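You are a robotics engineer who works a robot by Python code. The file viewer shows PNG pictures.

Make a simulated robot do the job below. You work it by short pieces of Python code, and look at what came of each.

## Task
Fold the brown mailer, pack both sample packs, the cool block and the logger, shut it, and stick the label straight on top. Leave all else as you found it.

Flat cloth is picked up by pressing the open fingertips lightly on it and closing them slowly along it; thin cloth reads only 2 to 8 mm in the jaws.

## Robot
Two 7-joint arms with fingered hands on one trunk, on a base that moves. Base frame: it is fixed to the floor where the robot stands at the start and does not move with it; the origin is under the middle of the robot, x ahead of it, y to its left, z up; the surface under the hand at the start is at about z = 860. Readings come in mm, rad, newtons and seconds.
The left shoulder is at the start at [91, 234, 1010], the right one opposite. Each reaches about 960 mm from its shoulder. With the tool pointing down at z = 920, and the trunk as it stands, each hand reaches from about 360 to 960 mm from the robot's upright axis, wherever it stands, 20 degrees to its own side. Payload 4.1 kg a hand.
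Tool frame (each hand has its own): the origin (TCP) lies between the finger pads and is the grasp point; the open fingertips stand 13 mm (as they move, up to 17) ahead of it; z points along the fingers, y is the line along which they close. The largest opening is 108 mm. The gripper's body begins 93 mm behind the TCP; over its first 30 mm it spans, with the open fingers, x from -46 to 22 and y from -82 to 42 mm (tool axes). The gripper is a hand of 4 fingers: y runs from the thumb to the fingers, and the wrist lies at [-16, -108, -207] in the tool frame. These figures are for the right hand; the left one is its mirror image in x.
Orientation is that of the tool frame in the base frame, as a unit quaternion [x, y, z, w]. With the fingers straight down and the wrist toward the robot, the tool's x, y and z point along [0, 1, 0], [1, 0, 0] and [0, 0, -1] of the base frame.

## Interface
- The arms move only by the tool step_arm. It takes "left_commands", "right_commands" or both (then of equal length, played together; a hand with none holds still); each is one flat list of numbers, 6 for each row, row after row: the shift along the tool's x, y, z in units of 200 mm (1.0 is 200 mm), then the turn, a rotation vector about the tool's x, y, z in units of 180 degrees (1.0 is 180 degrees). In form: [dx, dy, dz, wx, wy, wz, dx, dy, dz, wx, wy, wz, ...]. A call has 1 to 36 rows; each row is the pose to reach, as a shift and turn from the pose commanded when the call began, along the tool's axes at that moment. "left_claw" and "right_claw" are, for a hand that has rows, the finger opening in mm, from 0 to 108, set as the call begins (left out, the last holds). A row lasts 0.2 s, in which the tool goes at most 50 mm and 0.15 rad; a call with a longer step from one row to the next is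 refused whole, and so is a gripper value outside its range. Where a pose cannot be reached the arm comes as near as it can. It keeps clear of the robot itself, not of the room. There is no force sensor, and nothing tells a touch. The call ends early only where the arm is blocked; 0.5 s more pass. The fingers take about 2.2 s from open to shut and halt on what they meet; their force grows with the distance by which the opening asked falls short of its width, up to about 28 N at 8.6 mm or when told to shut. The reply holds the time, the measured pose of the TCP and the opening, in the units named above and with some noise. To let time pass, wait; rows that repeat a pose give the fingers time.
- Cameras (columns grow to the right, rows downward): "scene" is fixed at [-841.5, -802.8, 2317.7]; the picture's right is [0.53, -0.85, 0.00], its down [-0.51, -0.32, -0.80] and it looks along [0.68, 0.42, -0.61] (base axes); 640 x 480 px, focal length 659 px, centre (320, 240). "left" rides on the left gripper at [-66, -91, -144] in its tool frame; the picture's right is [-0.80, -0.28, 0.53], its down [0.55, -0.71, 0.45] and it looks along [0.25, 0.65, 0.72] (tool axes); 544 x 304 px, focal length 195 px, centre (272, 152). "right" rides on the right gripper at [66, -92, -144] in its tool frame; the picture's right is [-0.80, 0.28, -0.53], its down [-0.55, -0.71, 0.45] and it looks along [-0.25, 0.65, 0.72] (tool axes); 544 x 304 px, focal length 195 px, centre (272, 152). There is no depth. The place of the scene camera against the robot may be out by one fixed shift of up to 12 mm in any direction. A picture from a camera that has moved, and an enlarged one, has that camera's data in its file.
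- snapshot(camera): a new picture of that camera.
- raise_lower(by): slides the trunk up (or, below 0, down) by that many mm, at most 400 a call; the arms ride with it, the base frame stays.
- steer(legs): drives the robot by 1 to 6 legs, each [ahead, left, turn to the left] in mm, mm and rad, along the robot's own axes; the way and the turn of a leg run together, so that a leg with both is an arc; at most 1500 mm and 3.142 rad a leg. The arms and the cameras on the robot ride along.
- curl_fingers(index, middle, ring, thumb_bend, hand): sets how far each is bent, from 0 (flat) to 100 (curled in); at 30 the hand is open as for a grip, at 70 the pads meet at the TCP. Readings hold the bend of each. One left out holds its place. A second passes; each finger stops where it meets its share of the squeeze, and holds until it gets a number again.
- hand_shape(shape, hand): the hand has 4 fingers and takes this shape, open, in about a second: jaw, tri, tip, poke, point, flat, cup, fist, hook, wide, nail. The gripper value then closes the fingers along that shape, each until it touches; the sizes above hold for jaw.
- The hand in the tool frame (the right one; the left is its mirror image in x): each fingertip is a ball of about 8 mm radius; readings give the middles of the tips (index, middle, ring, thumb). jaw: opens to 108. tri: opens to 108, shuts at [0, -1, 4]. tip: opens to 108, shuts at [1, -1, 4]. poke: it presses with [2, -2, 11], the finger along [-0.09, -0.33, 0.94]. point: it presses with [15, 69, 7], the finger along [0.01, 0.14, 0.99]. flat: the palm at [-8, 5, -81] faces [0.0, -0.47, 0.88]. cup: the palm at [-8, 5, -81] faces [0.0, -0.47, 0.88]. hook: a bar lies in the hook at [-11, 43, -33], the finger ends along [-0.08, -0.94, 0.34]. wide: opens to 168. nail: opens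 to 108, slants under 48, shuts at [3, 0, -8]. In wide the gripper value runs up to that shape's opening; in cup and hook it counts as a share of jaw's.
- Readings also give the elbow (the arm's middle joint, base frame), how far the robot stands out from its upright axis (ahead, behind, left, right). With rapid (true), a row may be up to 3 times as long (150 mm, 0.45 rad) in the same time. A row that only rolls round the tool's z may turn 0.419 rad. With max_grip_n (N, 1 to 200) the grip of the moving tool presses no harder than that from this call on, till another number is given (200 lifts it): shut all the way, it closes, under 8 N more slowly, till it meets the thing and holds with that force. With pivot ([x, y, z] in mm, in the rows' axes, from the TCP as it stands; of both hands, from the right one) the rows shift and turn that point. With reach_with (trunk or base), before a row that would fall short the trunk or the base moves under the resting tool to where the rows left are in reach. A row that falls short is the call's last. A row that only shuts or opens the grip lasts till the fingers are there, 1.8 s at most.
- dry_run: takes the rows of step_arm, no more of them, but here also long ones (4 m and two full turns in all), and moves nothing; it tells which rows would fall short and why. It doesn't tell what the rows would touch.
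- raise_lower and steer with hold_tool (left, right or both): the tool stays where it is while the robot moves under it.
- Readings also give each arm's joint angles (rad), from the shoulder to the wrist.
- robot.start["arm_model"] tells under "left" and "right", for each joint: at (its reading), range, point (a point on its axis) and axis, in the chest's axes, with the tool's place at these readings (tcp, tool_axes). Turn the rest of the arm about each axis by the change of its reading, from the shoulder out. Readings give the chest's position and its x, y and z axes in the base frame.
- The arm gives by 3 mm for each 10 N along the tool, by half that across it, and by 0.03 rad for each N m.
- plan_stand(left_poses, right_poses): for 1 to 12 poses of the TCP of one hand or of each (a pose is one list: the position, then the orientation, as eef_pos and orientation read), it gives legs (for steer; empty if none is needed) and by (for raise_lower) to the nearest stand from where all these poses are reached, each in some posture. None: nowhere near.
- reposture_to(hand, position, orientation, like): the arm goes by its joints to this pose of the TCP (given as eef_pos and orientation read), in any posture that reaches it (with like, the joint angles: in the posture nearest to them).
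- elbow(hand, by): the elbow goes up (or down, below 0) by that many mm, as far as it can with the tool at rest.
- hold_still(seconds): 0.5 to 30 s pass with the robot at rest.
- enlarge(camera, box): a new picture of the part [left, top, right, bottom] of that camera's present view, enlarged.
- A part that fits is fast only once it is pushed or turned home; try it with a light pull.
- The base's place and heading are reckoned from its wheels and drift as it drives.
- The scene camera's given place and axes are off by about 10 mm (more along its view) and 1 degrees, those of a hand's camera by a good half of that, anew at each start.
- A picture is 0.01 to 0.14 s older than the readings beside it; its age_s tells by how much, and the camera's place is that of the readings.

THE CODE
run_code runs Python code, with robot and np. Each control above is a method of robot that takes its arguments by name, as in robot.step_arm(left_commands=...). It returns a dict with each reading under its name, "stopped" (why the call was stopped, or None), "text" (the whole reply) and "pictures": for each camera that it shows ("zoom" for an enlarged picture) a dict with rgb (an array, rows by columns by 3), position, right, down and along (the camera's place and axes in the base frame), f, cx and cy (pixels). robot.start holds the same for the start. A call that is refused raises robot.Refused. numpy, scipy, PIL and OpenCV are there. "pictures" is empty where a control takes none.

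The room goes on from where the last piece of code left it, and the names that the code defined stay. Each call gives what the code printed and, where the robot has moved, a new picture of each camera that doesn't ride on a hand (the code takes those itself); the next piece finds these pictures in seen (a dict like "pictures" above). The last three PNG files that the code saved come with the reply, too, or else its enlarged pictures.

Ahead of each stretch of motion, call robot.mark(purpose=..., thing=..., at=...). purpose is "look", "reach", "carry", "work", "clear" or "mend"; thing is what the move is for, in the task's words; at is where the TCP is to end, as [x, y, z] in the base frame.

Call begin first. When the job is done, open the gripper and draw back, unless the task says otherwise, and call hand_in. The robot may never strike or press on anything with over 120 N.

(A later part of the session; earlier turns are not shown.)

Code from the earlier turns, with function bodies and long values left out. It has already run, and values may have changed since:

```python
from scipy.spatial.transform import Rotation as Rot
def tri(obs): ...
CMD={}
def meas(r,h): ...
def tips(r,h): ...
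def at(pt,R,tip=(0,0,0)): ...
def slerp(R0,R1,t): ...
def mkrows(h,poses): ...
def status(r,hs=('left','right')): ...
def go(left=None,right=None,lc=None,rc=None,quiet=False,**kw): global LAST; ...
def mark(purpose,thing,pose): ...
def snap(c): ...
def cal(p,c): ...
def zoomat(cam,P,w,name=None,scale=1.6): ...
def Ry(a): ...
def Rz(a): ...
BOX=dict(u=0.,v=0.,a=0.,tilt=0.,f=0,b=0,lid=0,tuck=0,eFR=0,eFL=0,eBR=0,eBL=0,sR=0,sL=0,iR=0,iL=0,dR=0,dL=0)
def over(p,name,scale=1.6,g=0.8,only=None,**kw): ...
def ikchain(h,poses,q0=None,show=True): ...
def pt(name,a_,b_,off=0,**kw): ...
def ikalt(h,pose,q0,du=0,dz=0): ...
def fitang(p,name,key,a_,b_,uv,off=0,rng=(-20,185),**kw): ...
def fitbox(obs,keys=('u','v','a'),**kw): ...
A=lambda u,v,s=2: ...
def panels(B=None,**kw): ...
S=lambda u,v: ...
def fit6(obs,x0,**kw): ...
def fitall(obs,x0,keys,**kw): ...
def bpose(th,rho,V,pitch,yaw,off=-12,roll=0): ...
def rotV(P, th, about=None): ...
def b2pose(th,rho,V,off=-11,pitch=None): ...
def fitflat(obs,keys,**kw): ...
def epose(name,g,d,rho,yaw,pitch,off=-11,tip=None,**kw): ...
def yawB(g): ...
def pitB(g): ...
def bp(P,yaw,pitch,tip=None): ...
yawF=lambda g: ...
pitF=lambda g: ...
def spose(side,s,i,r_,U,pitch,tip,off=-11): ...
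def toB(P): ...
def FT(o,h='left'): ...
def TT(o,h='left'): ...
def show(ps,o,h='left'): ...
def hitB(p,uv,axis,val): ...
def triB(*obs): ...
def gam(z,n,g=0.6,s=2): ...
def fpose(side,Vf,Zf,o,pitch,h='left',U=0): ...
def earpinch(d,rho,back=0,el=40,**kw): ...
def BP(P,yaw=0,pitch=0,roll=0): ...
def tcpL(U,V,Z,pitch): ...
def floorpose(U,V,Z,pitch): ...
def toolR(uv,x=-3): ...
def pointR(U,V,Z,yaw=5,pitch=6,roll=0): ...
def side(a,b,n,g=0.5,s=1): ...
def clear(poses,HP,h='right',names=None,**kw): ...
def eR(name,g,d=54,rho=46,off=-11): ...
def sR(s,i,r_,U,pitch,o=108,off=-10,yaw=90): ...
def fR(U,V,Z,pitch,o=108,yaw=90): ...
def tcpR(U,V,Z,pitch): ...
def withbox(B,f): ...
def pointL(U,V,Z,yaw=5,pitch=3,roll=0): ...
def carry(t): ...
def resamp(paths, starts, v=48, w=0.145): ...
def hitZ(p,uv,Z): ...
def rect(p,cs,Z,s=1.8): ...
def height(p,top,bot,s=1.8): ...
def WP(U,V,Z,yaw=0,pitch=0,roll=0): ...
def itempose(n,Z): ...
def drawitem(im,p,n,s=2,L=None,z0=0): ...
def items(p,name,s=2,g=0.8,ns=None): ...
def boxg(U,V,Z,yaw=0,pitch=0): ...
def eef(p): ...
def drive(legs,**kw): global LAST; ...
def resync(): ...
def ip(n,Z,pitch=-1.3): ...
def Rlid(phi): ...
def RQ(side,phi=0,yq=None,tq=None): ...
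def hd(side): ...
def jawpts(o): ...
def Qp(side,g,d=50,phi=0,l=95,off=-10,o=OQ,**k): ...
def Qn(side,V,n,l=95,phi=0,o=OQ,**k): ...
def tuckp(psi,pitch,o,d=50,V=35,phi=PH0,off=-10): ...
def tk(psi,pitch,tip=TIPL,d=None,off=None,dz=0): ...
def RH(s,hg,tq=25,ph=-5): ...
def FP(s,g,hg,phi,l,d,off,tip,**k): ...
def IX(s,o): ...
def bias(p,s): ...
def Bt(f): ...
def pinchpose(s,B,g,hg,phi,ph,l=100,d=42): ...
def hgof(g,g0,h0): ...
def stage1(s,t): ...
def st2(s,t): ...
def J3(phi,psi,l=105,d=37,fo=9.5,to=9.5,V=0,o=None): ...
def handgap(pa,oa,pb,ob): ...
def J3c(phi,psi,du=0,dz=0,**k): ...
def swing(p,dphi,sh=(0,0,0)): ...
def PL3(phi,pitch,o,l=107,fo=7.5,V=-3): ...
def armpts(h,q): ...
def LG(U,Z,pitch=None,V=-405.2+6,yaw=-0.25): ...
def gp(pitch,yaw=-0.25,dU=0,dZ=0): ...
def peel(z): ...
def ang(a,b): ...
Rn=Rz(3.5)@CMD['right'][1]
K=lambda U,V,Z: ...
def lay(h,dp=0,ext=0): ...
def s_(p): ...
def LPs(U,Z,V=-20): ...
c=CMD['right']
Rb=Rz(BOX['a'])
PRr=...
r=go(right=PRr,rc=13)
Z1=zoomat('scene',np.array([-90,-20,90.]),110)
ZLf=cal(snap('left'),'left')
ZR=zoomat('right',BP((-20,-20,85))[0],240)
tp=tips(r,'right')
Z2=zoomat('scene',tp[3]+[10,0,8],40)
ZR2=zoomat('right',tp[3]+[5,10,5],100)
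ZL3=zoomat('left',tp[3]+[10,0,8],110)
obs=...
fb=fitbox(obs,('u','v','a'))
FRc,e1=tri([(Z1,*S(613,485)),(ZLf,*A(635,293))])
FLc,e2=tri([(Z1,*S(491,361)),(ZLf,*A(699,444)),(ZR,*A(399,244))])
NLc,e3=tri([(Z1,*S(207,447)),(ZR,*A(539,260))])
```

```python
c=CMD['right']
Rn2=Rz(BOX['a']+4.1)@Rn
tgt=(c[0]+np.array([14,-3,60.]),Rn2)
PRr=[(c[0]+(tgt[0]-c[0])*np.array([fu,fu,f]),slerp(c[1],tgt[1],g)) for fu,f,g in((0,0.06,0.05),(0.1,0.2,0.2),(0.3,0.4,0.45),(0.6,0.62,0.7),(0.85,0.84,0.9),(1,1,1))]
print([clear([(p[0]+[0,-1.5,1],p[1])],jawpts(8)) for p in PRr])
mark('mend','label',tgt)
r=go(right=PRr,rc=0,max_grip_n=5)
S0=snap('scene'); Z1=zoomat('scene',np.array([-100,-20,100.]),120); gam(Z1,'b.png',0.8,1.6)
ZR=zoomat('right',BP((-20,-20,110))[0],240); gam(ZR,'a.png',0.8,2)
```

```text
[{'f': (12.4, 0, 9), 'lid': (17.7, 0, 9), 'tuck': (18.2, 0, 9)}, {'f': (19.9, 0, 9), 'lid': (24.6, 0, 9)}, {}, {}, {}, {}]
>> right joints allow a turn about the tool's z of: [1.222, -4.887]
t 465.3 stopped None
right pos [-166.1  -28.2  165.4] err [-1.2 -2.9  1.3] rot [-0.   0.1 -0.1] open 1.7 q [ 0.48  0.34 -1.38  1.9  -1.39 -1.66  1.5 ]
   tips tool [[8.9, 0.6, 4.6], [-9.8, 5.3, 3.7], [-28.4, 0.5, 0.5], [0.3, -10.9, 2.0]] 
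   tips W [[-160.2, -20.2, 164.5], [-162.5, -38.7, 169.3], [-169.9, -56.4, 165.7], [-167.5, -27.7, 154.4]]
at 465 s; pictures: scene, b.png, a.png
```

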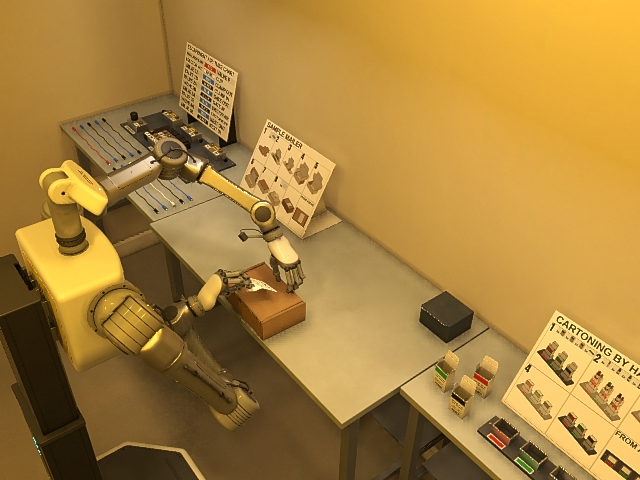

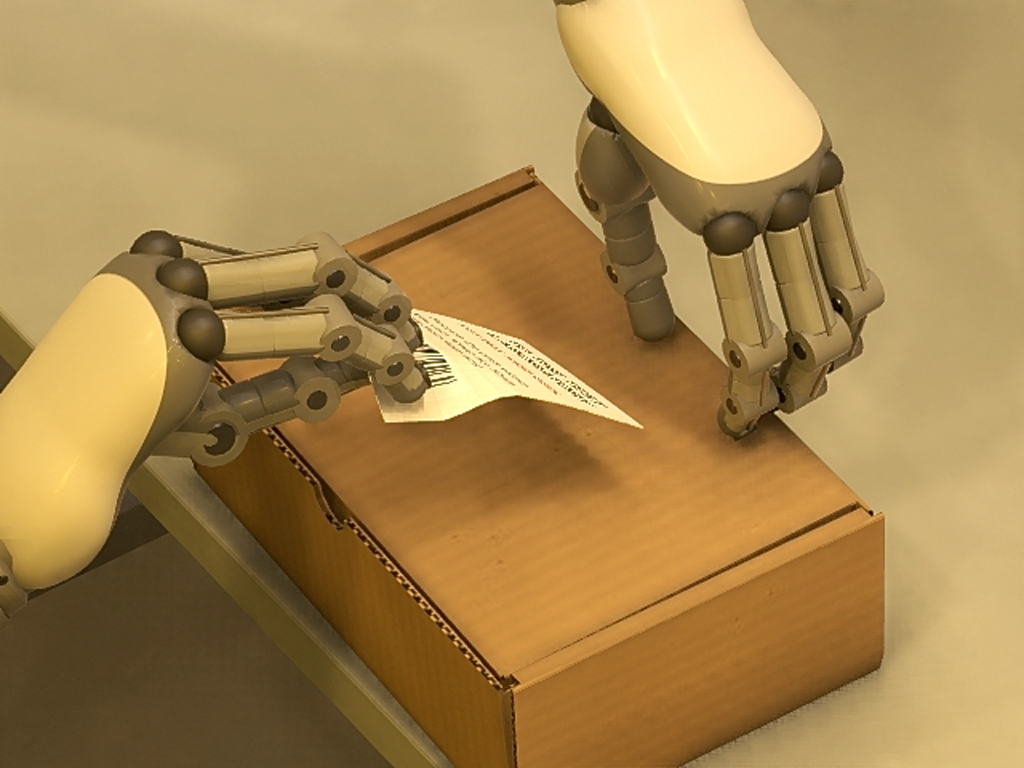

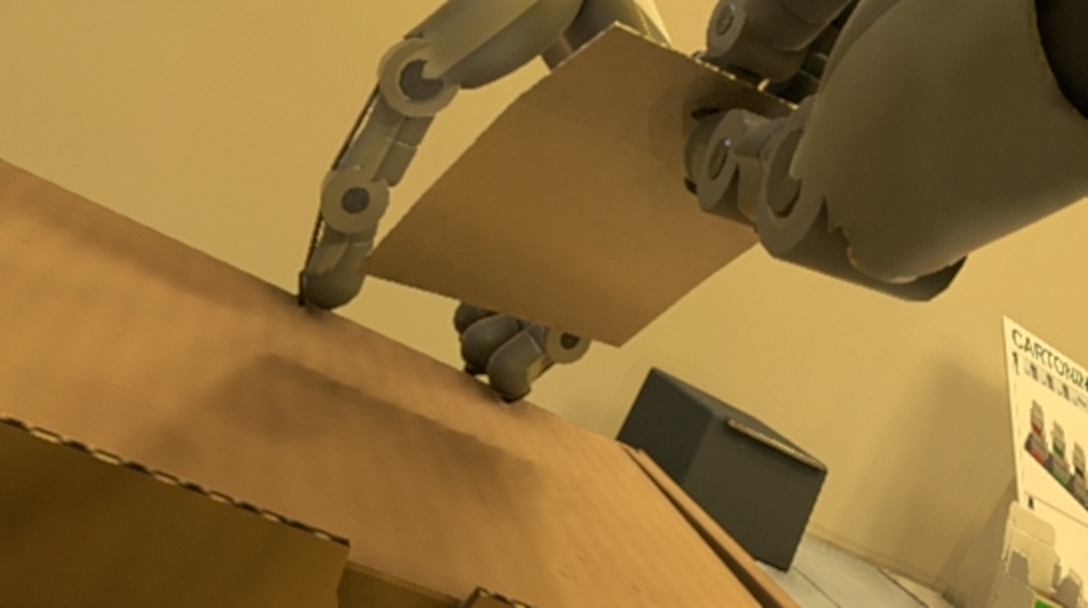

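```python
cl=CMD['left']; c=CMD['right']
us=(4,11,20,30,40,48,53)
PLl=[(cl[0]+[u,0,0],cl[1]) for u in us]; PRr=[(c[0]+[u,0,0],c[1]) for u in us]
mark('mend','mailer',PLl[-1])
r=go(left=PLl,right=PRr)
S0=snap('scene'); Z1=zoomat('scene',np.array([-55,-20,80.]),140); gam(Z1,'b.png',0.8,1.6)
ZR=zoomat('right',BP((30,-20,110))[0],240); gam(ZR,'a.png',0.8,2)
ZLf=cal(snap('left'),'left'); gam(ZLf,'c.png',0.8,2)
```

```text
>> left joints allow a turn about the tool's z of: [0.873, -0.873]
>> right joints allow a turn about the tool's z of: [1.222, -4.712]
t 467.9 stopped None
left pos [ 18.5 -36.   85.7] err [-0.3 -0.7 -0.5] rot [ 0.  -0.1  0.1] open 38.8 q [ 1.46  0.59 -1.76  1.11 -0.7   0.7   2.02]
   tips tool [[-8.0, 27.9, 3.9], [9.7, 28.5, 4.6], [27.2, 28.3, 0.3], [1.3, -28.5, 2.9]] 
   tips W [[13.5, -64.5, 81.8], [31.2, -63.3, 81.1], [48.6, -61.2, 85.4], [16.8, -7.5, 82.8]]
right pos [-112.4  -28.3  164.6] err [-0.5 -2.9  0.5] rot [-0.   0.2  0.2] open 0.0 q [ 0.55  0.36 -1.33  1.82 -1.3  -1.61  1.57]
   tips tool [[7.4, -0.1, 3.7], [-9.3, 4.7, 3.9], [-28.4, 0.5, 0.5], [1.2, -11.7, 2.8]] 
   tips W [[-107.9, -21.5, 163.3], [-108.7, -38.2, 167.9], [-116.1, -56.4, 164.9], [-113.2, -26.9, 152.6]]
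at 468 s; pictures: scene, b.png, a.png, c.png
```

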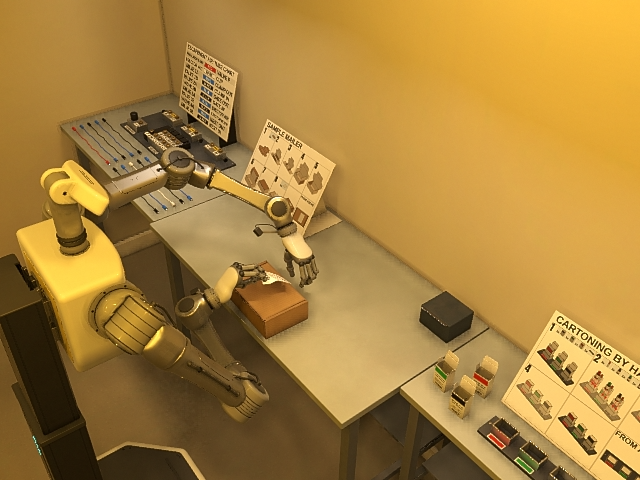

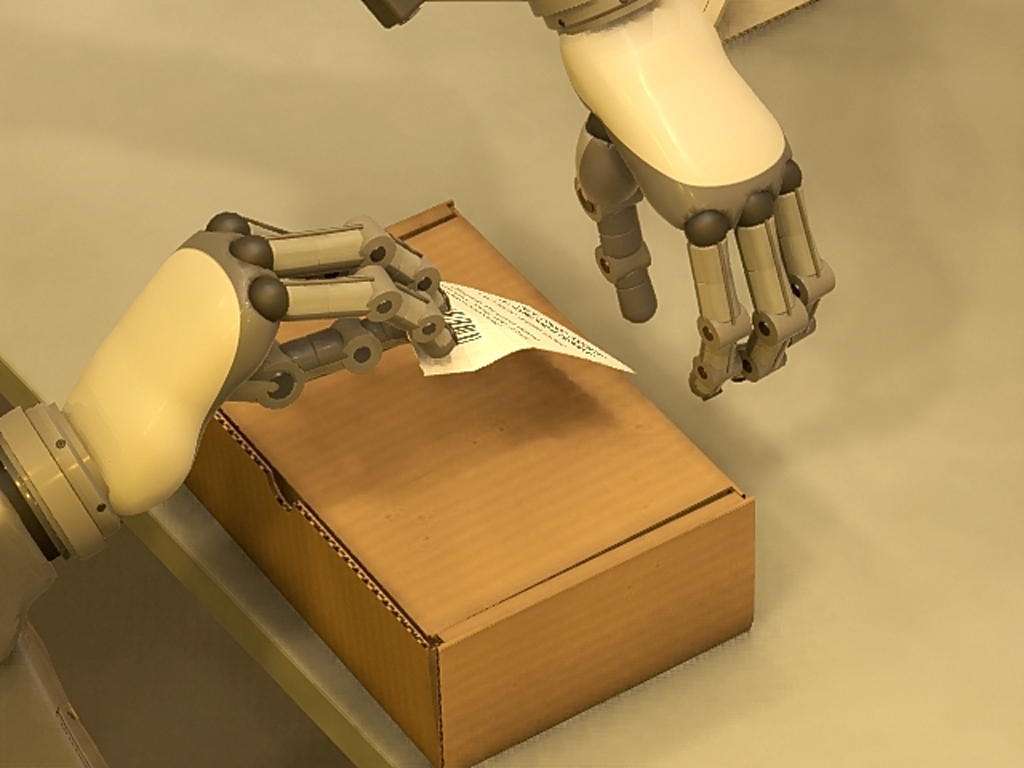

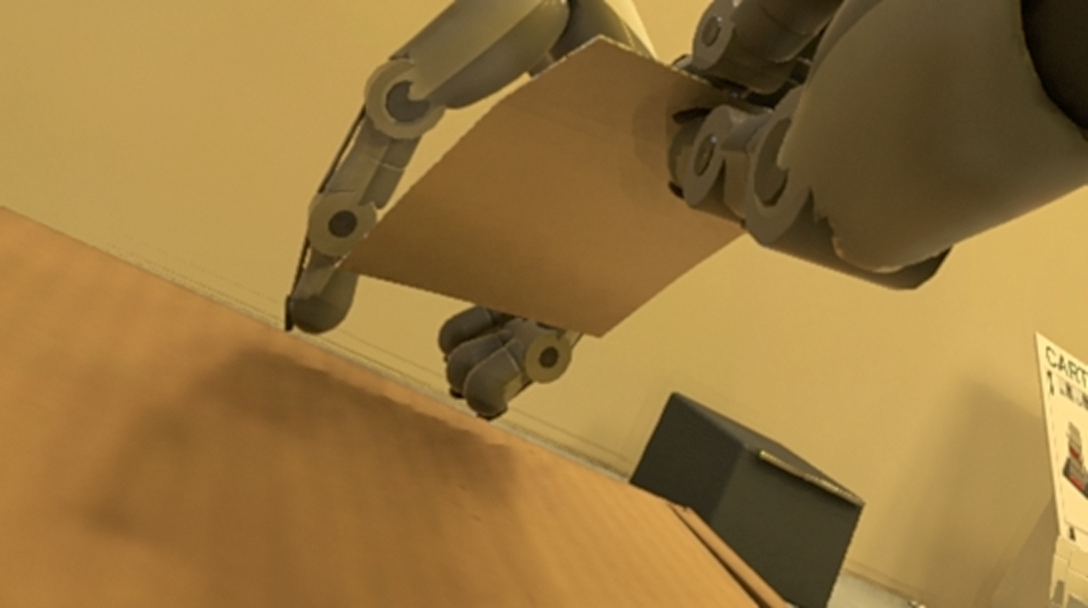

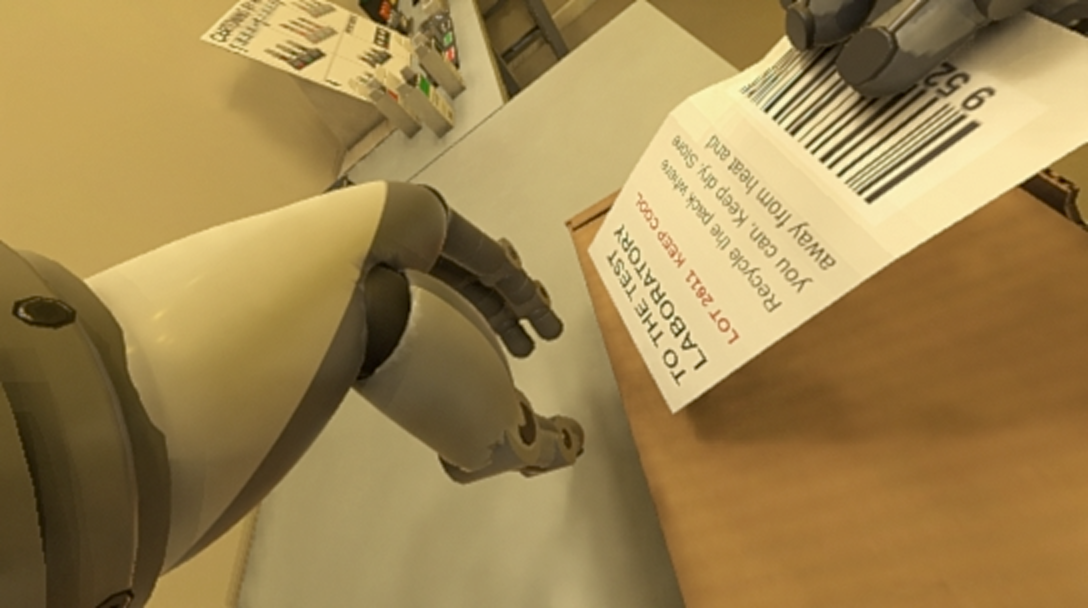

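```python
obs=[(Z1,'sL',78,192,S(452,201)),(Z1,'sR',78,-192,S(755,500)),(Z1,'sR',-78,-192,S(439,647)),(Z1,'sR',78,-116.5,S(752,626)),(Z1,'f',-141,0,S(286,508)),(ZLf,'sR',78,-192,A(566,223))]
fb=fitbox(obs,('u','v','a')); BOX.update(fb)
print([pt('base',a_,b_).round() for a_ in(-79,79) for b_ in (-119,119)])
FRc,e1=tri([(Z1,*S(636,374)),(ZLf,*A(587,250)),(ZR,*A(600,336))]); FLc,e2=tri([(ZLf,*A(675,413)),(ZR,*A(338,269))])
print(toB(FRc).round(1),toB(FLc).round(1),np.round(e1,1),np.round(e2,1),ang(FLc,FRc))
print('back edge left cam',[hitB(ZLf,uv,2,77) for uv in(A(572,234),A(686,605))],'scene',[hitB(Z1,uv,2,77) for uv in(S(459,216),S(733,486))])
print('right wall outer edge in scene',[hitB(Z1,uv,2,76) for uv in(S(755,500),S(441,647))])
print('right tips',[toB(t).round(1).tolist() for t in tips(r,'right')])
```

```text
{'u': np.float64(-85.9), 'v': np.float64(-13.6), 'a': np.float64(-1.8)} res [1.5 2.5 1.  1.1 1.7 3.4]
[array([-168., -130.,    2.]), array([-161.,  108.,    2.]), array([ -11., -135.,    2.]), array([ -3., 103.,   2.])]
[ 62.6 -53.3 109. ] [55.6 21.2 97.4] [0.9 0.8 1.1] [1.1 1.1] (np.float64(5.4), np.float64(-8.8), np.float64(75.7))
back edge left cam [array([  75.8, -100.9,   77. ]), array([78. , 71.9, 77. ])] scene [array([ 77. , 108.2,  77. ]), array([  75.2, -106.2,   77. ])]
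right wall outer edge in scene [array([  78.4, -117.6,   76. ]), array([ -75.2, -114.4,   76. ])]
right tips [[-21.8, -8.6, 163.3], [-22.1, -25.3, 167.9], [-28.9, -43.8, 164.9], [-27.0, -14.2, 152.6]]
at 468 s; pictures: none, as the robot has not moved
```

```python
BOX.update(a=BOX['a']-0.6)   # edges measured in the pictures run 0.6 deg further clockwise
def square(FLc,FRc,r):
    m=meas(r,'right'); w=(FLc-FRc)/np.linalg.norm(FLc-FRc); v=Rz(BOX['a'])@np.array([0,1,0.])
    ax=np.cross(w,v); Rc=Rot.from_rotvec(ax/np.linalg.norm(ax)*np.arcsin(np.linalg.norm(ax))).as_matrix()
    return Rc@CMD['right'][1],((FLc+FRc)/2-m[0])@m[1],m[0]-CMD['right'][0]
Rn,Et,err=square(FLc,FRc,r); print(Et.round(1),err.round(1),np.degrees(Rot.from_matrix(Rn@CMD['right'][1].T).as_rotvec()).round(1))
ER=np.array([-0.3,-2.0,1.2])
K=lambda U,V,Z: (at(BP((U,V,Z))[0],Rn,Et)[0]-ER,Rn)
c=CMD['right']; K1=K(57.5,-19.7,84)
Pl=[(c[0]+(K1[0]-c[0])*f,slerp(c[1],Rn,g)) for f,g in((0.3,0.5),(0.65,1),(0.9,1),(1,1))]
d=robot.dry_run(right_commands=mkrows('right',Pl)); print(d['text'][:100])
if d['text'].startswith('every row'):
    mark('mend','label',Pl[-1])
    r=go(right=Pl)
    S0=snap('scene'); Z1=zoomat('scene',np.array([-70,-20,100.]),110); gam(Z1,'b.png',0.8,1.6)
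    ZR=zoomat('right',BP((20,-20,100))[0],240); gam(ZR,'a.png',0.8,2)
    ZLf=cal(snap('left'),'left'); gam(ZLf,'c.png',0.8,2)
```

```text
[  9.8 -31.9  99.6] [-0.5 -2.9  0.5] [ 8.8 -0.4 -5.9]
every row is in reach
right fingertips at the last pose, as now bent (base frame): [[355.0, 141.0, 1
>> right joints allow a turn about the tool's z of: [1.047, -5.411]
t 469.6 stopped None
right pos [-114.6  -32.6  145.7] err [-0.3 -1.9  1.9] rot [-0.2  0.3 -0. ] open 0.0 q [ 0.49  0.28 -1.28  1.73 -1.34 -1.7   1.69]
   tips tool [[7.4, 0.7, 4.1], [-9.1, 3.3, 3.3], [-28.4, 0.5, 0.5], [1.9, -10.6, 2.6]] 
   tips W [[-108.7, -26.5, 146.1], [-112.9, -42.7, 146.3], [-121.2, -60.0, 141.8], [-114.8, -29.0, 135.2]]
at 470 s; pictures: scene, b.png, a.png, c.png
```

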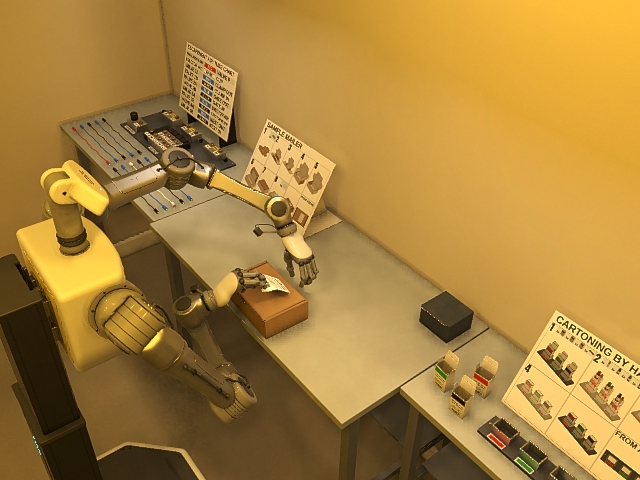

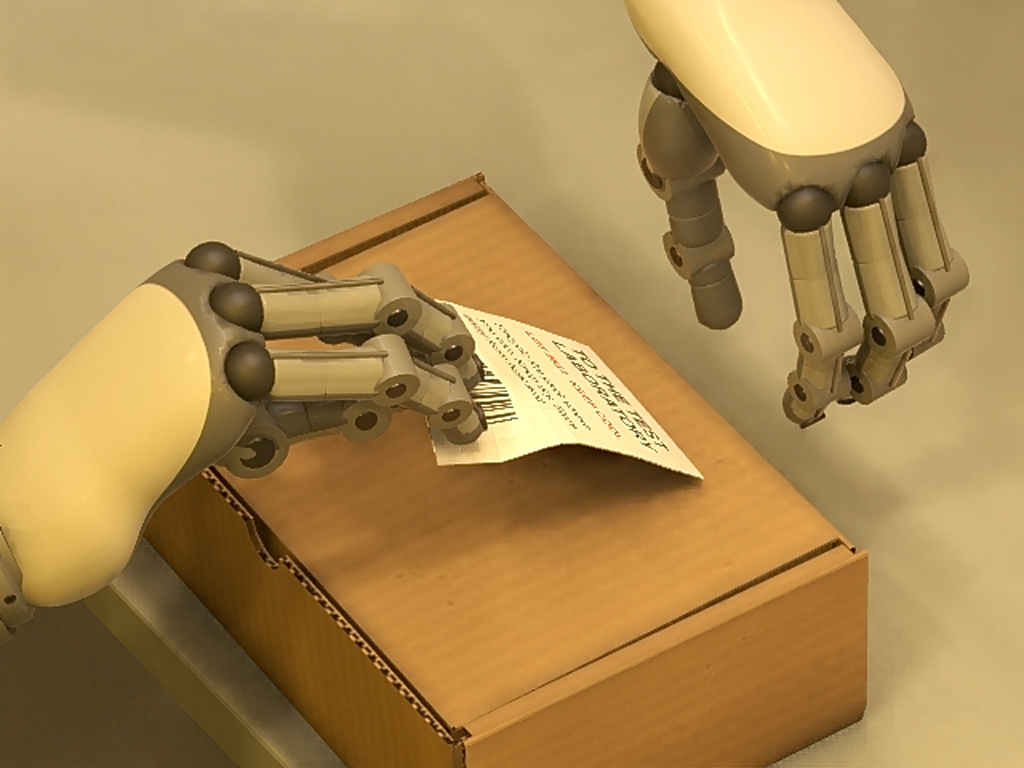

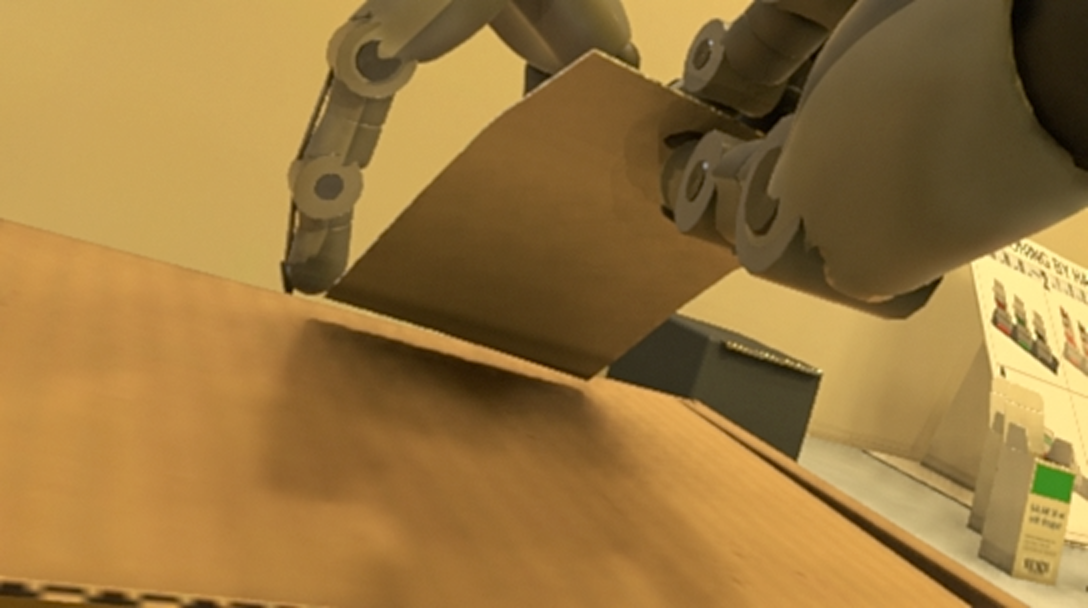

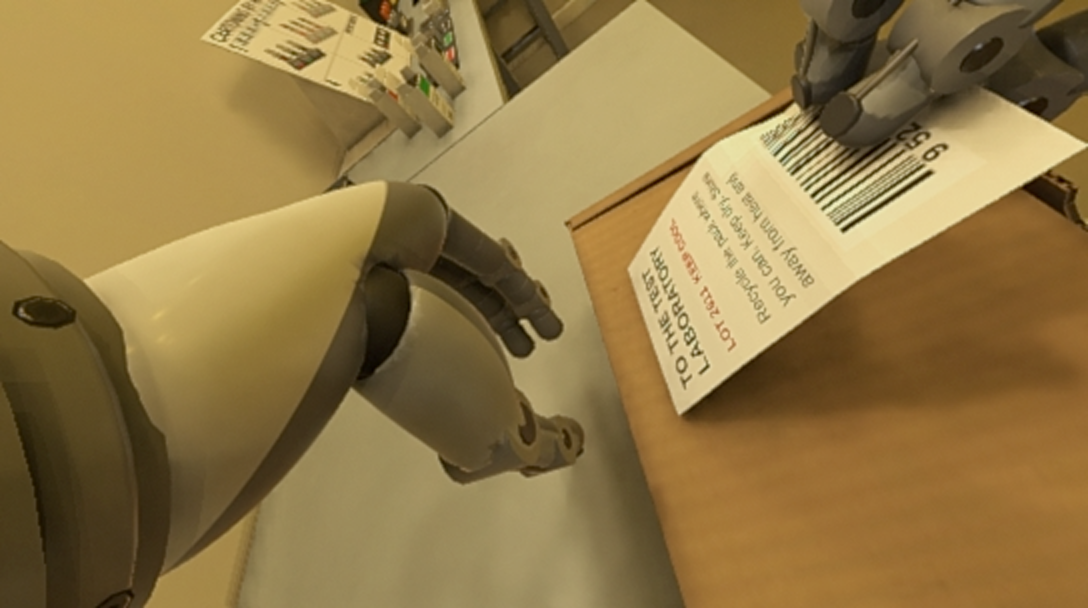

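```python
FRc,e1=tri([(Z1,*S(704,478)),(ZR,*A(588,379)),(ZLf,*A(627,268))])
FLc,e2=tri([(Z1,*S(586,345)),(ZR,*A(326,295)),(ZLf,*A(681,415))])
NLc,e3=tri([(ZR,*A(593,49)),(ZLf,*A(1087,145))])
for n,X,e in(('FR',FRc,e1),('FL',FLc,e2),('NL',NLc,e3)): print(n,toB(X).round(1),np.round(e,1))
print('far edge yaw/roll/len',ang(FLc,FRc)); d=toB(FLc)-toB(NLc); print('left edge yaw',np.degrees(np.arctan2(d[1],d[0])))
print('back edge left cam',[hitB(ZLf,uv,2,77) for uv in(A(572,234),A(686,605))],'scene',[hitB(Z1,uv,2,77) for uv in(S(492,193),S(839,539))])
print('walls scene',[hitB(Z1,uv,2,76) for uv in(S(868,553),S(466,742),S(482,173))])
print('right tips',[toB(t).round(1).tolist() for t in tips(r,'right')])
```

```text
FR [ 54.3 -57.7  80.1] [0.9 1.7 1.6]
FL [56.2 18.  83.1] [1.  1.6 1.9]
NL [-34.9  19.5 147. ] [1.6 1.6]
far edge yaw/roll/len (np.float64(-1.4), np.float64(2.3), np.float64(75.8))
left edge yaw -0.9266809005631494
back edge left cam [array([ 76.8, -99.9,  77. ]), array([77.2, 73. , 77. ])] scene [array([ 76.2, 109.1,  77. ]), array([  75.6, -106. ,   77. ])]
walls scene [array([  80.2, -116. ,   76. ]), array([ -74.6, -114.8,   76. ]), array([ 79.8, 121.4,  76. ])]
right tips [[-22.3, -13.9, 146.1], [-25.8, -30.2, 146.3], [-33.4, -47.8, 141.8], [-28.3, -16.6, 135.2]]
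at 470 s; pictures: none, as the robot has not moved
```

```python
Rn,Et,err=square(FLc,FRc,r)
PCl=np.array([1.9,-3.5,3.0])
K2=K(58.5,-17.7,77); pin=toB(K2[0]+ER+Rn@PCl); print(pin.round(1))
def lay2(U,h,dp):
    R=Rlid(dp)@Rn; return (at(BP((U,pin[1],76+h))[0],R,PCl)[0]-ER,R)
ks=[(pin[0]-0.5,pin[2]-76,0),(-27,53,-2),(-31,45,-4),(-34.5,38,-6.5),(-37,32,-9),(-38.3,28.5,-11)]
Pl=[lay2(*k) for k in ks]
print(clear([(Pl[-1][0]+ER,Pl[-1][1])],jawpts(0)),clear([(Pl[-1][0]+ER,Pl[-1][1])],jawpts(12)))
d=robot.dry_run(right_commands=mkrows('right',Pl)); print(d['text'][:100])
if d['text'].startswith('every row'):
    mark('mend','label',Pl[-1])
    r=go(right=Pl)
    S0=snap('scene'); Z1=zoomat('scene',np.array([-70,-20,100.]),110); gam(Z1,'b.png',0.8,1.6)
    ZR=zoomat('right',BP((0,-20,90))[0],240); gam(ZR,'a.png',0.7,2)
    ZLf=cal(snap('left'),'left'); gam(ZLf,'c.png',0.8,2)
```

```text
[-22.8 -15.8 136.7]
{'f': (13.1, 0, 10), 'lid': (14.2, 0, 10), 'tuck': (16.0, 0, 10)} {'f': (8.6, 0, 10), 'lid': (10.4, 0, 10), 'tuck': (11.7, 0, 10)}
every row is in reach
right fingertips at the last pose, as now bent (base frame): [[345.0, 148.0, 9
>> right joints allow a turn about the tool's z of: [0.873, -4.887]
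t 471.2 stopped None
right pos [-127.2  -29.3  109.3] err [-1.4 -1.6  1.6] rot [0.1 0.1 0.3] open 0.0 q [ 0.44  0.27 -1.3   1.79 -1.21 -1.67  1.6 ]
   tips tool [[7.4, 0.7, 4.1], [-9.1, 3.3, 3.3], [-28.4, 0.5, 0.5], [1.9, -10.6, 2.6]] 
   tips W [[-121.6, -23.0, 108.4], [-125.1, -39.3, 109.8], [-133.5, -56.9, 107.3], [-129.5, -26.0, 99.0]]
at 471 s; pictures: scene, b.png, a.png, c.png
```

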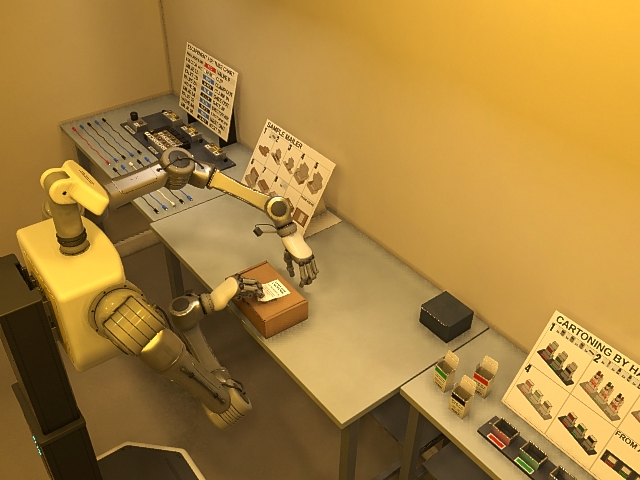

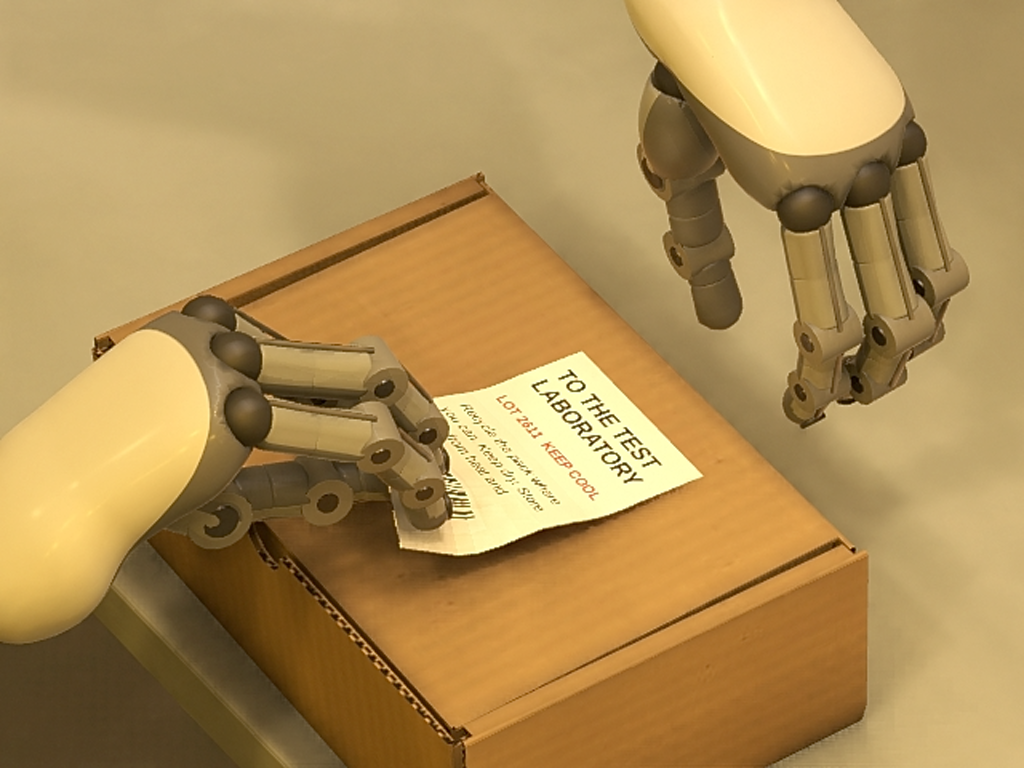

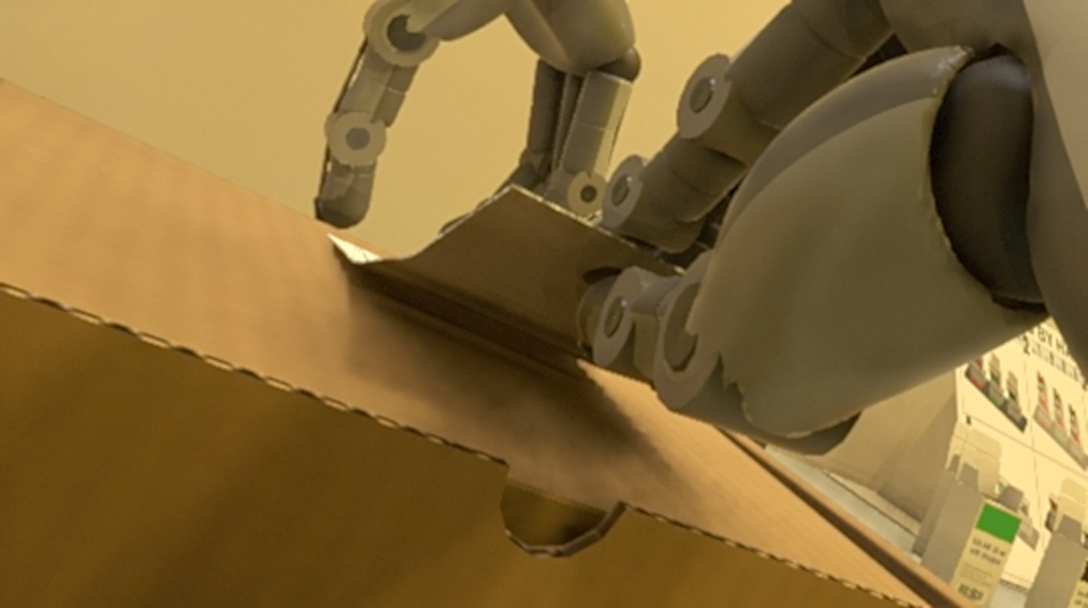

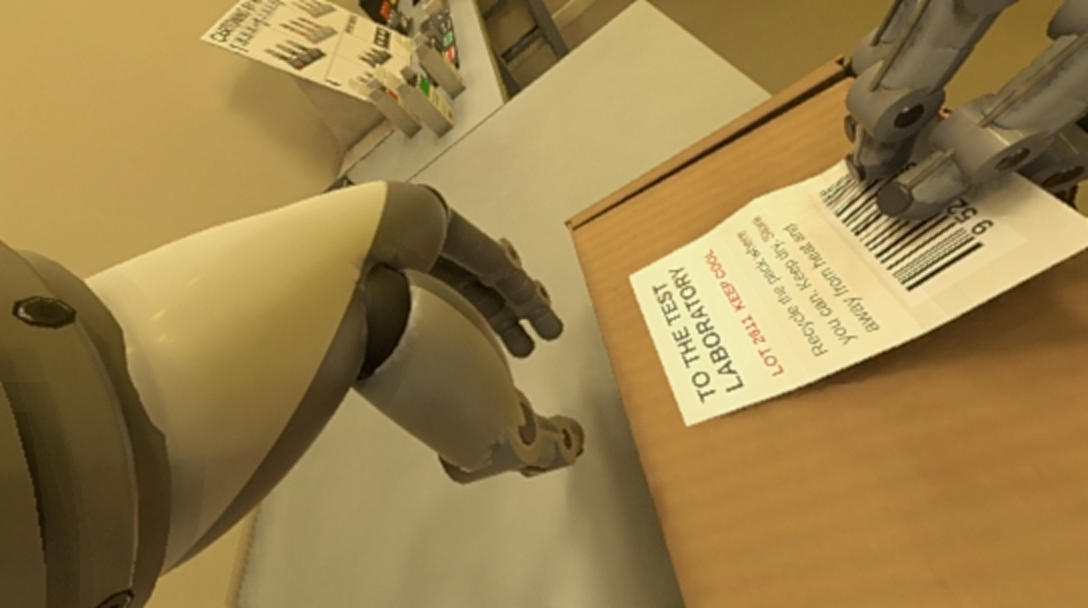

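```python
FRc,e1=tri([(Z1,*S(703,475)),(ZLf,*A(630,275))]); FLc,e2=tri([(Z1,*S(581,351)),(ZLf,*A(688,425)),(ZR,*A(329,234))])
print(toB(FRc).round(1),toB(FLc).round(1),ang(FLc,FRc))
a_=[hitB(ZLf,uv,2,76.5) for uv in(A(630,275),A(688,425))]; b_=[hitB(Z1,uv,2,76.5) for uv in(S(703,475),S(581,351))]; print(a_,b_)
yw=[np.degrees(np.arctan2(-(x[1][0]-x[0][0]),x[1][1]-x[0][1])) for x in(a_,b_)]; print(yw)
LY=-80
def LPs(U,Z,V=-17.5): 
    p=BP((U+3.6,V-1,Z+3.9),LY); return (p[0]+[-0.3,1.0,0.8],p[1])
LPp=LPs(29,76.5+8.3-8.5)
PLl=[LPs(92,96,-18),LPs(68,104),LPs(44,102),LPs(31,94),LPs(29,86),LPs(29,81),LPp]
H=np.array(r['left_fingertips']); print([toB(x).round(1).tolist() for x in LPp[0]+H@LPp[1].T],[toB(x).round(1).tolist() for x in CMD['left'][0]+H@CMD['left'][1].T])
print(clear(PLl[:4],jawpts(40),h='left'),handgap(LPp,40,CMD['right'],0))
```

```text
[ 55.7 -54.1  76.3] [56.4 21.7 76.8] (np.float64(-0.5), np.float64(0.3), np.float64(75.8))
[array([ 55.1, -53.7,  76.5]), array([56.1, 22.3, 76.5])] [array([ 56.3, -54.2,  76.5]), array([56.7, 21.3, 76.5])]
[np.float64(-0.7538483330707672), np.float64(-0.3035509586477481)]
[[29.2, -46.4, 77.1], [46.8, -43.9, 76.4], [64.0, -40.7, 80.7], [28.6, 10.8, 78.1]] [[101.6, -46.2, 82.3], [119.2, -44.2, 81.6], [136.4, -41.5, 85.9], [102.6, 11.0, 83.3]]
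{'b': (13.5, 3, 2), 'lid': (7.0, 3, 1)} (47, 18, 7)
at 471 s; pictures: none, as the robot has not moved
```

```python
def LPs(U,Z,V=-15.8): 
    p=BP((U+3.6,V-1,Z+3.9),LY); return (p[0]+[-0.3,1.0,0.8],p[1])
LPp=LPs(31,76.5+8.3-8.5)
PLl=[LPs(93,96,-17.5),LPs(69,104),LPs(45,102),LPs(33,94),LPs(31,86),LPs(31,81),LPp]
c=CMD['right']; PRr=[(c[0]+Rz(BOX['a'])@np.array([x,0,0]),c[1]) for x in(1.5,3.2)]
mark('work','label',LPp)
r=go(left=PLl,right=PRr)
S0=snap('scene'); Z1=zoomat('scene',np.array([-70,-20,100.]),110); gam(Z1,'b.png',0.8,1.6)
ZR=zoomat('right',BP((0,-20,90))[0],240); gam(ZR,'a.png',0.7,2)
ZLf=cal(snap('left'),'left'); gam(ZLf,'c.png',0.8,2)
print('left tips',[toB(t).round(1).tolist() for t in tips(r,'left')]); print('right tips',[toB(t).round(1).tolist() for t in tips(r,'right')])
```

```text
>> left joints allow a turn about the tool's z of: [6.283, -0.698]
>> right joints allow a turn about the tool's z of: [0.873, -4.887]
t 472.7 stopped None
left pos [-51.4 -31.4  90.9] err [ 0.9 -0.6  9.9] rot [-0.  -0.4  0.2] open 40.5 q [ 1.53  0.7  -1.85  1.43 -0.81  0.49  2.24]
   tips tool [[-9.5, 27.0, 5.2], [10.1, 26.8, 4.3], [27.2, 28.3, 0.3], [1.4, -29.5, 2.9]] 
   tips W [[-57.1, -59.4, 85.7], [-37.7, -56.5, 86.7], [-20.6, -55.7, 90.8], [-54.0, -2.0, 88.0]]
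right pos [-123.9  -29.2  110.6] err [-1.2 -1.3  2.9] rot [ 0.3 -0.1  0.4] open 0.0 q [ 0.45  0.28 -1.29  1.78 -1.21 -1.66  1.6 ]
   tips tool [[7.4, 0.7, 4.1], [-9.1, 3.3, 3.3], [-28.4, 0.5, 0.5], [1.9, -10.6, 2.6]] 
   tips W [[-118.3, -22.9, 109.8], [-121.7, -39.2, 111.1], [-130.1, -56.8, 108.5], [-126.1, -25.8, 100.3]]
left tips [[30.6, -44.6, 85.7], [49.9, -41.0, 86.7], [66.9, -39.4, 90.8], [31.3, 12.9, 88.0]]
right tips [[-32.0, -10.6, 109.8], [-34.8, -27.0, 111.1], [-42.4, -45.0, 108.5], [-39.8, -13.9, 100.3]]
at 473 s; pictures: scene, b.png, a.png, c.png
```

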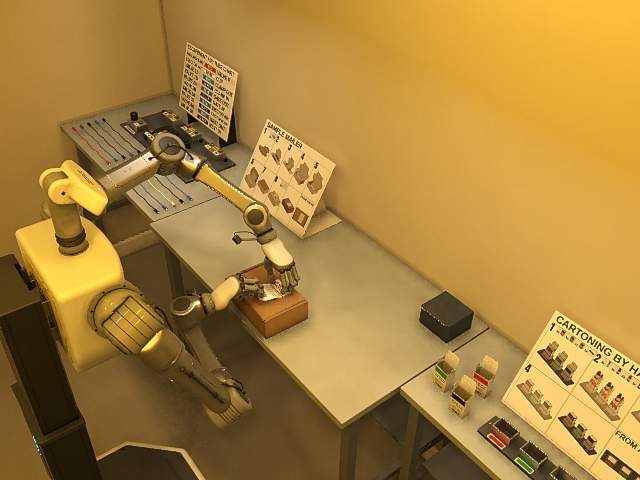

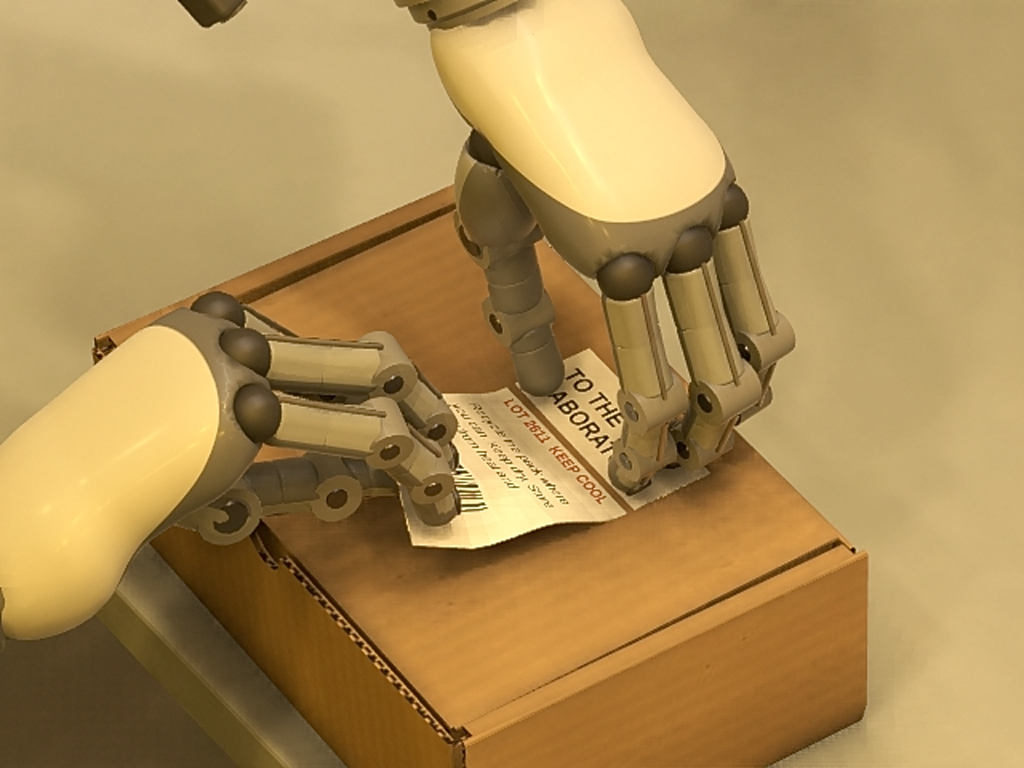

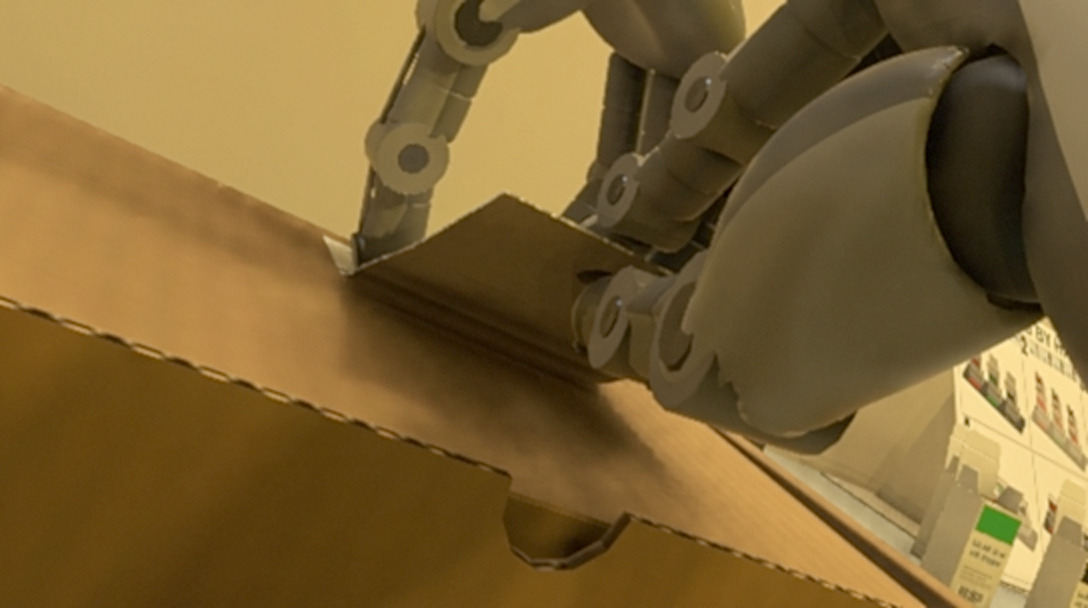

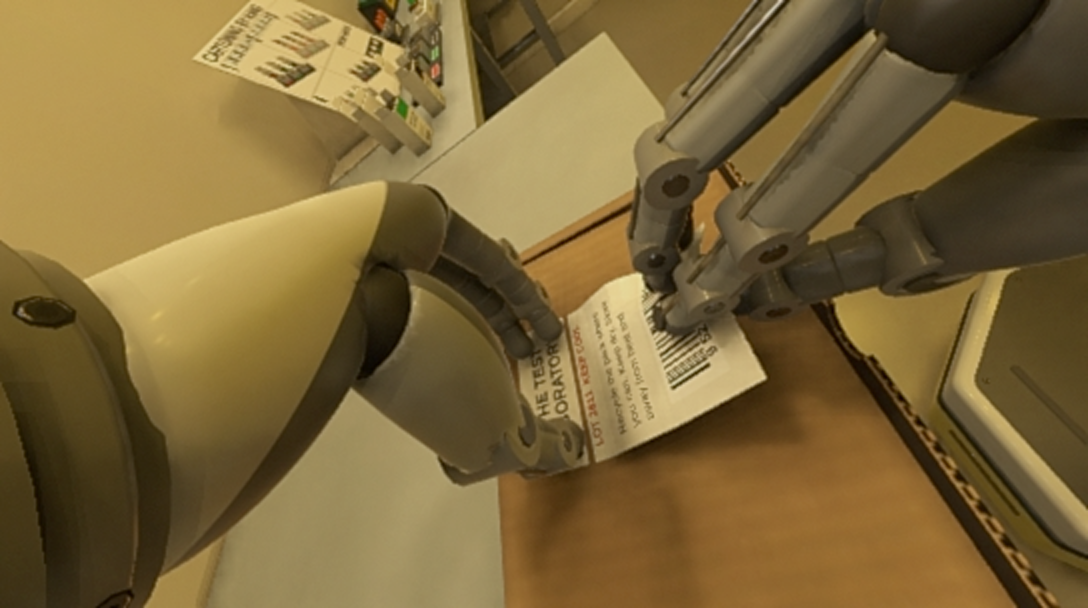

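```python
c=CMD['right']; Rb=Rz(BOX['a'])
TH0=np.array([1.9,-10.6,2.6]); TH=np.array([0,-15.5,2.2])
T0=c[0]+c[1]@TH0
def rel(dp,du,dz=0,tip=TH): return at(T0+Rb@np.array([du,0,dz]),Rlid(dp)@c[1],tip)
PRr=[rel(-3,0,0,(TH0+TH)/2),rel(-10,0),rel(-18,0),rel(-26,0),rel(-33,-1),rel(-36,-5),rel(-37,-11),rel(-37,-17)]
for p in PRr: print(clear([(p[0]+ER,p[1])],jawpts(9)),handgap(meas(r,'left'),40,p,9))
d=robot.dry_run(right_commands=mkrows('right',PRr)); print(d['text'][:100])
if d['text'].startswith('every row'):
    mark('clear','label',PRr[-1])
    r=go(right=PRr,rc=9); status(r,['left'])
    S0=snap('scene'); Z1=zoomat('scene',np.array([-70,-20,100.]),110); gam(Z1,'b.png',0.8,1.6)
    ZR=zoomat('right',BP((-20,-20,90))[0],240); gam(ZR,'a.png',0.7,2)
    ZLf=cal(snap('left'),'left'); gam(ZLf,'c.png',0.8,2)
    print('right tips',[toB(t).round(1).tolist() for t in tips(r,'right')])
```

```text
{'f': (15.0, 0, 10), 'lid': (14.7, 0, 9), 'tuck': (17.3, 0, 10)} (44, 10, 0)
{'f': (20.7, 0, 10), 'lid': (16.3, 0, 9), 'tuck': (23.0, 0, 10)} (38, 12, 3)
{'f': (24.3, 0, 10), 'lid': (15.9, 0, 9)} (31, 12, 5)
{'lid': (15.4, 0, 9)} (22, 12, 5)
{'lid': (15.0, 0, 9)} (16, 12, 5)
{'lid': (14.9, 0, 9)} (16, 12, 5)
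{'lid': (15.0, 0, 9)} (20, 12, 5)
{'lid': (15.2, 0, 9)} (24, 12, 5)
every row is in reach
right fingertips at the last pose, as now bent (base frame): [[342.0, 151.0, 9
>> right joints allow a turn about the tool's z of: [0.524, -3.316]
t 475.3 stopped None
right pos [-130.   -26.9  107.1] err [-1.1 -0.3  1.4] rot [ 0.2 -0.3  0.2] open 10.6 q [ 0.47  0.11 -1.04  2.01 -0.64 -1.87  1.09]
   tips tool [[9.5, 12.5, 4.4], [-9.5, 12.0, 3.9], [-27.7, 13.7, -0.1], [0.8, -13.4, 2.2]] 
   tips W [[-114.9, -20.9, 107.6], [-120.2, -39.1, 109.1], [-124.7, -56.4, 114.5], [-140.9, -23.8, 99.5]]
t 475.3 stopped None
left pos [-52.4 -32.2  88.8] err [-0.1 -1.5  7.8] rot [-0.6 -0.1  0.1] open 38.5 q [ 1.52  0.7  -1.84  1.43 -0.8   0.49  2.23]
   tips tool [[-7.3, 22.6, 2.6], [10.3, 25.5, 2.4], [27.2, 28.3, 0.3], [1.1, -21.9, 1.2]] 
   tips W [[-56.5, -55.6, 86.4], [-38.7, -56.1, 86.7], [-21.6, -56.6, 88.8], [-54.2, -10.4, 87.4]]
right tips [[-28.7, -8.5, 107.6], [-33.3, -26.9, 109.1], [-37.1, -44.4, 114.5], [-54.6, -12.5, 99.5]]
at 475 s; pictures: scene, b.png, a.png, c.png
```

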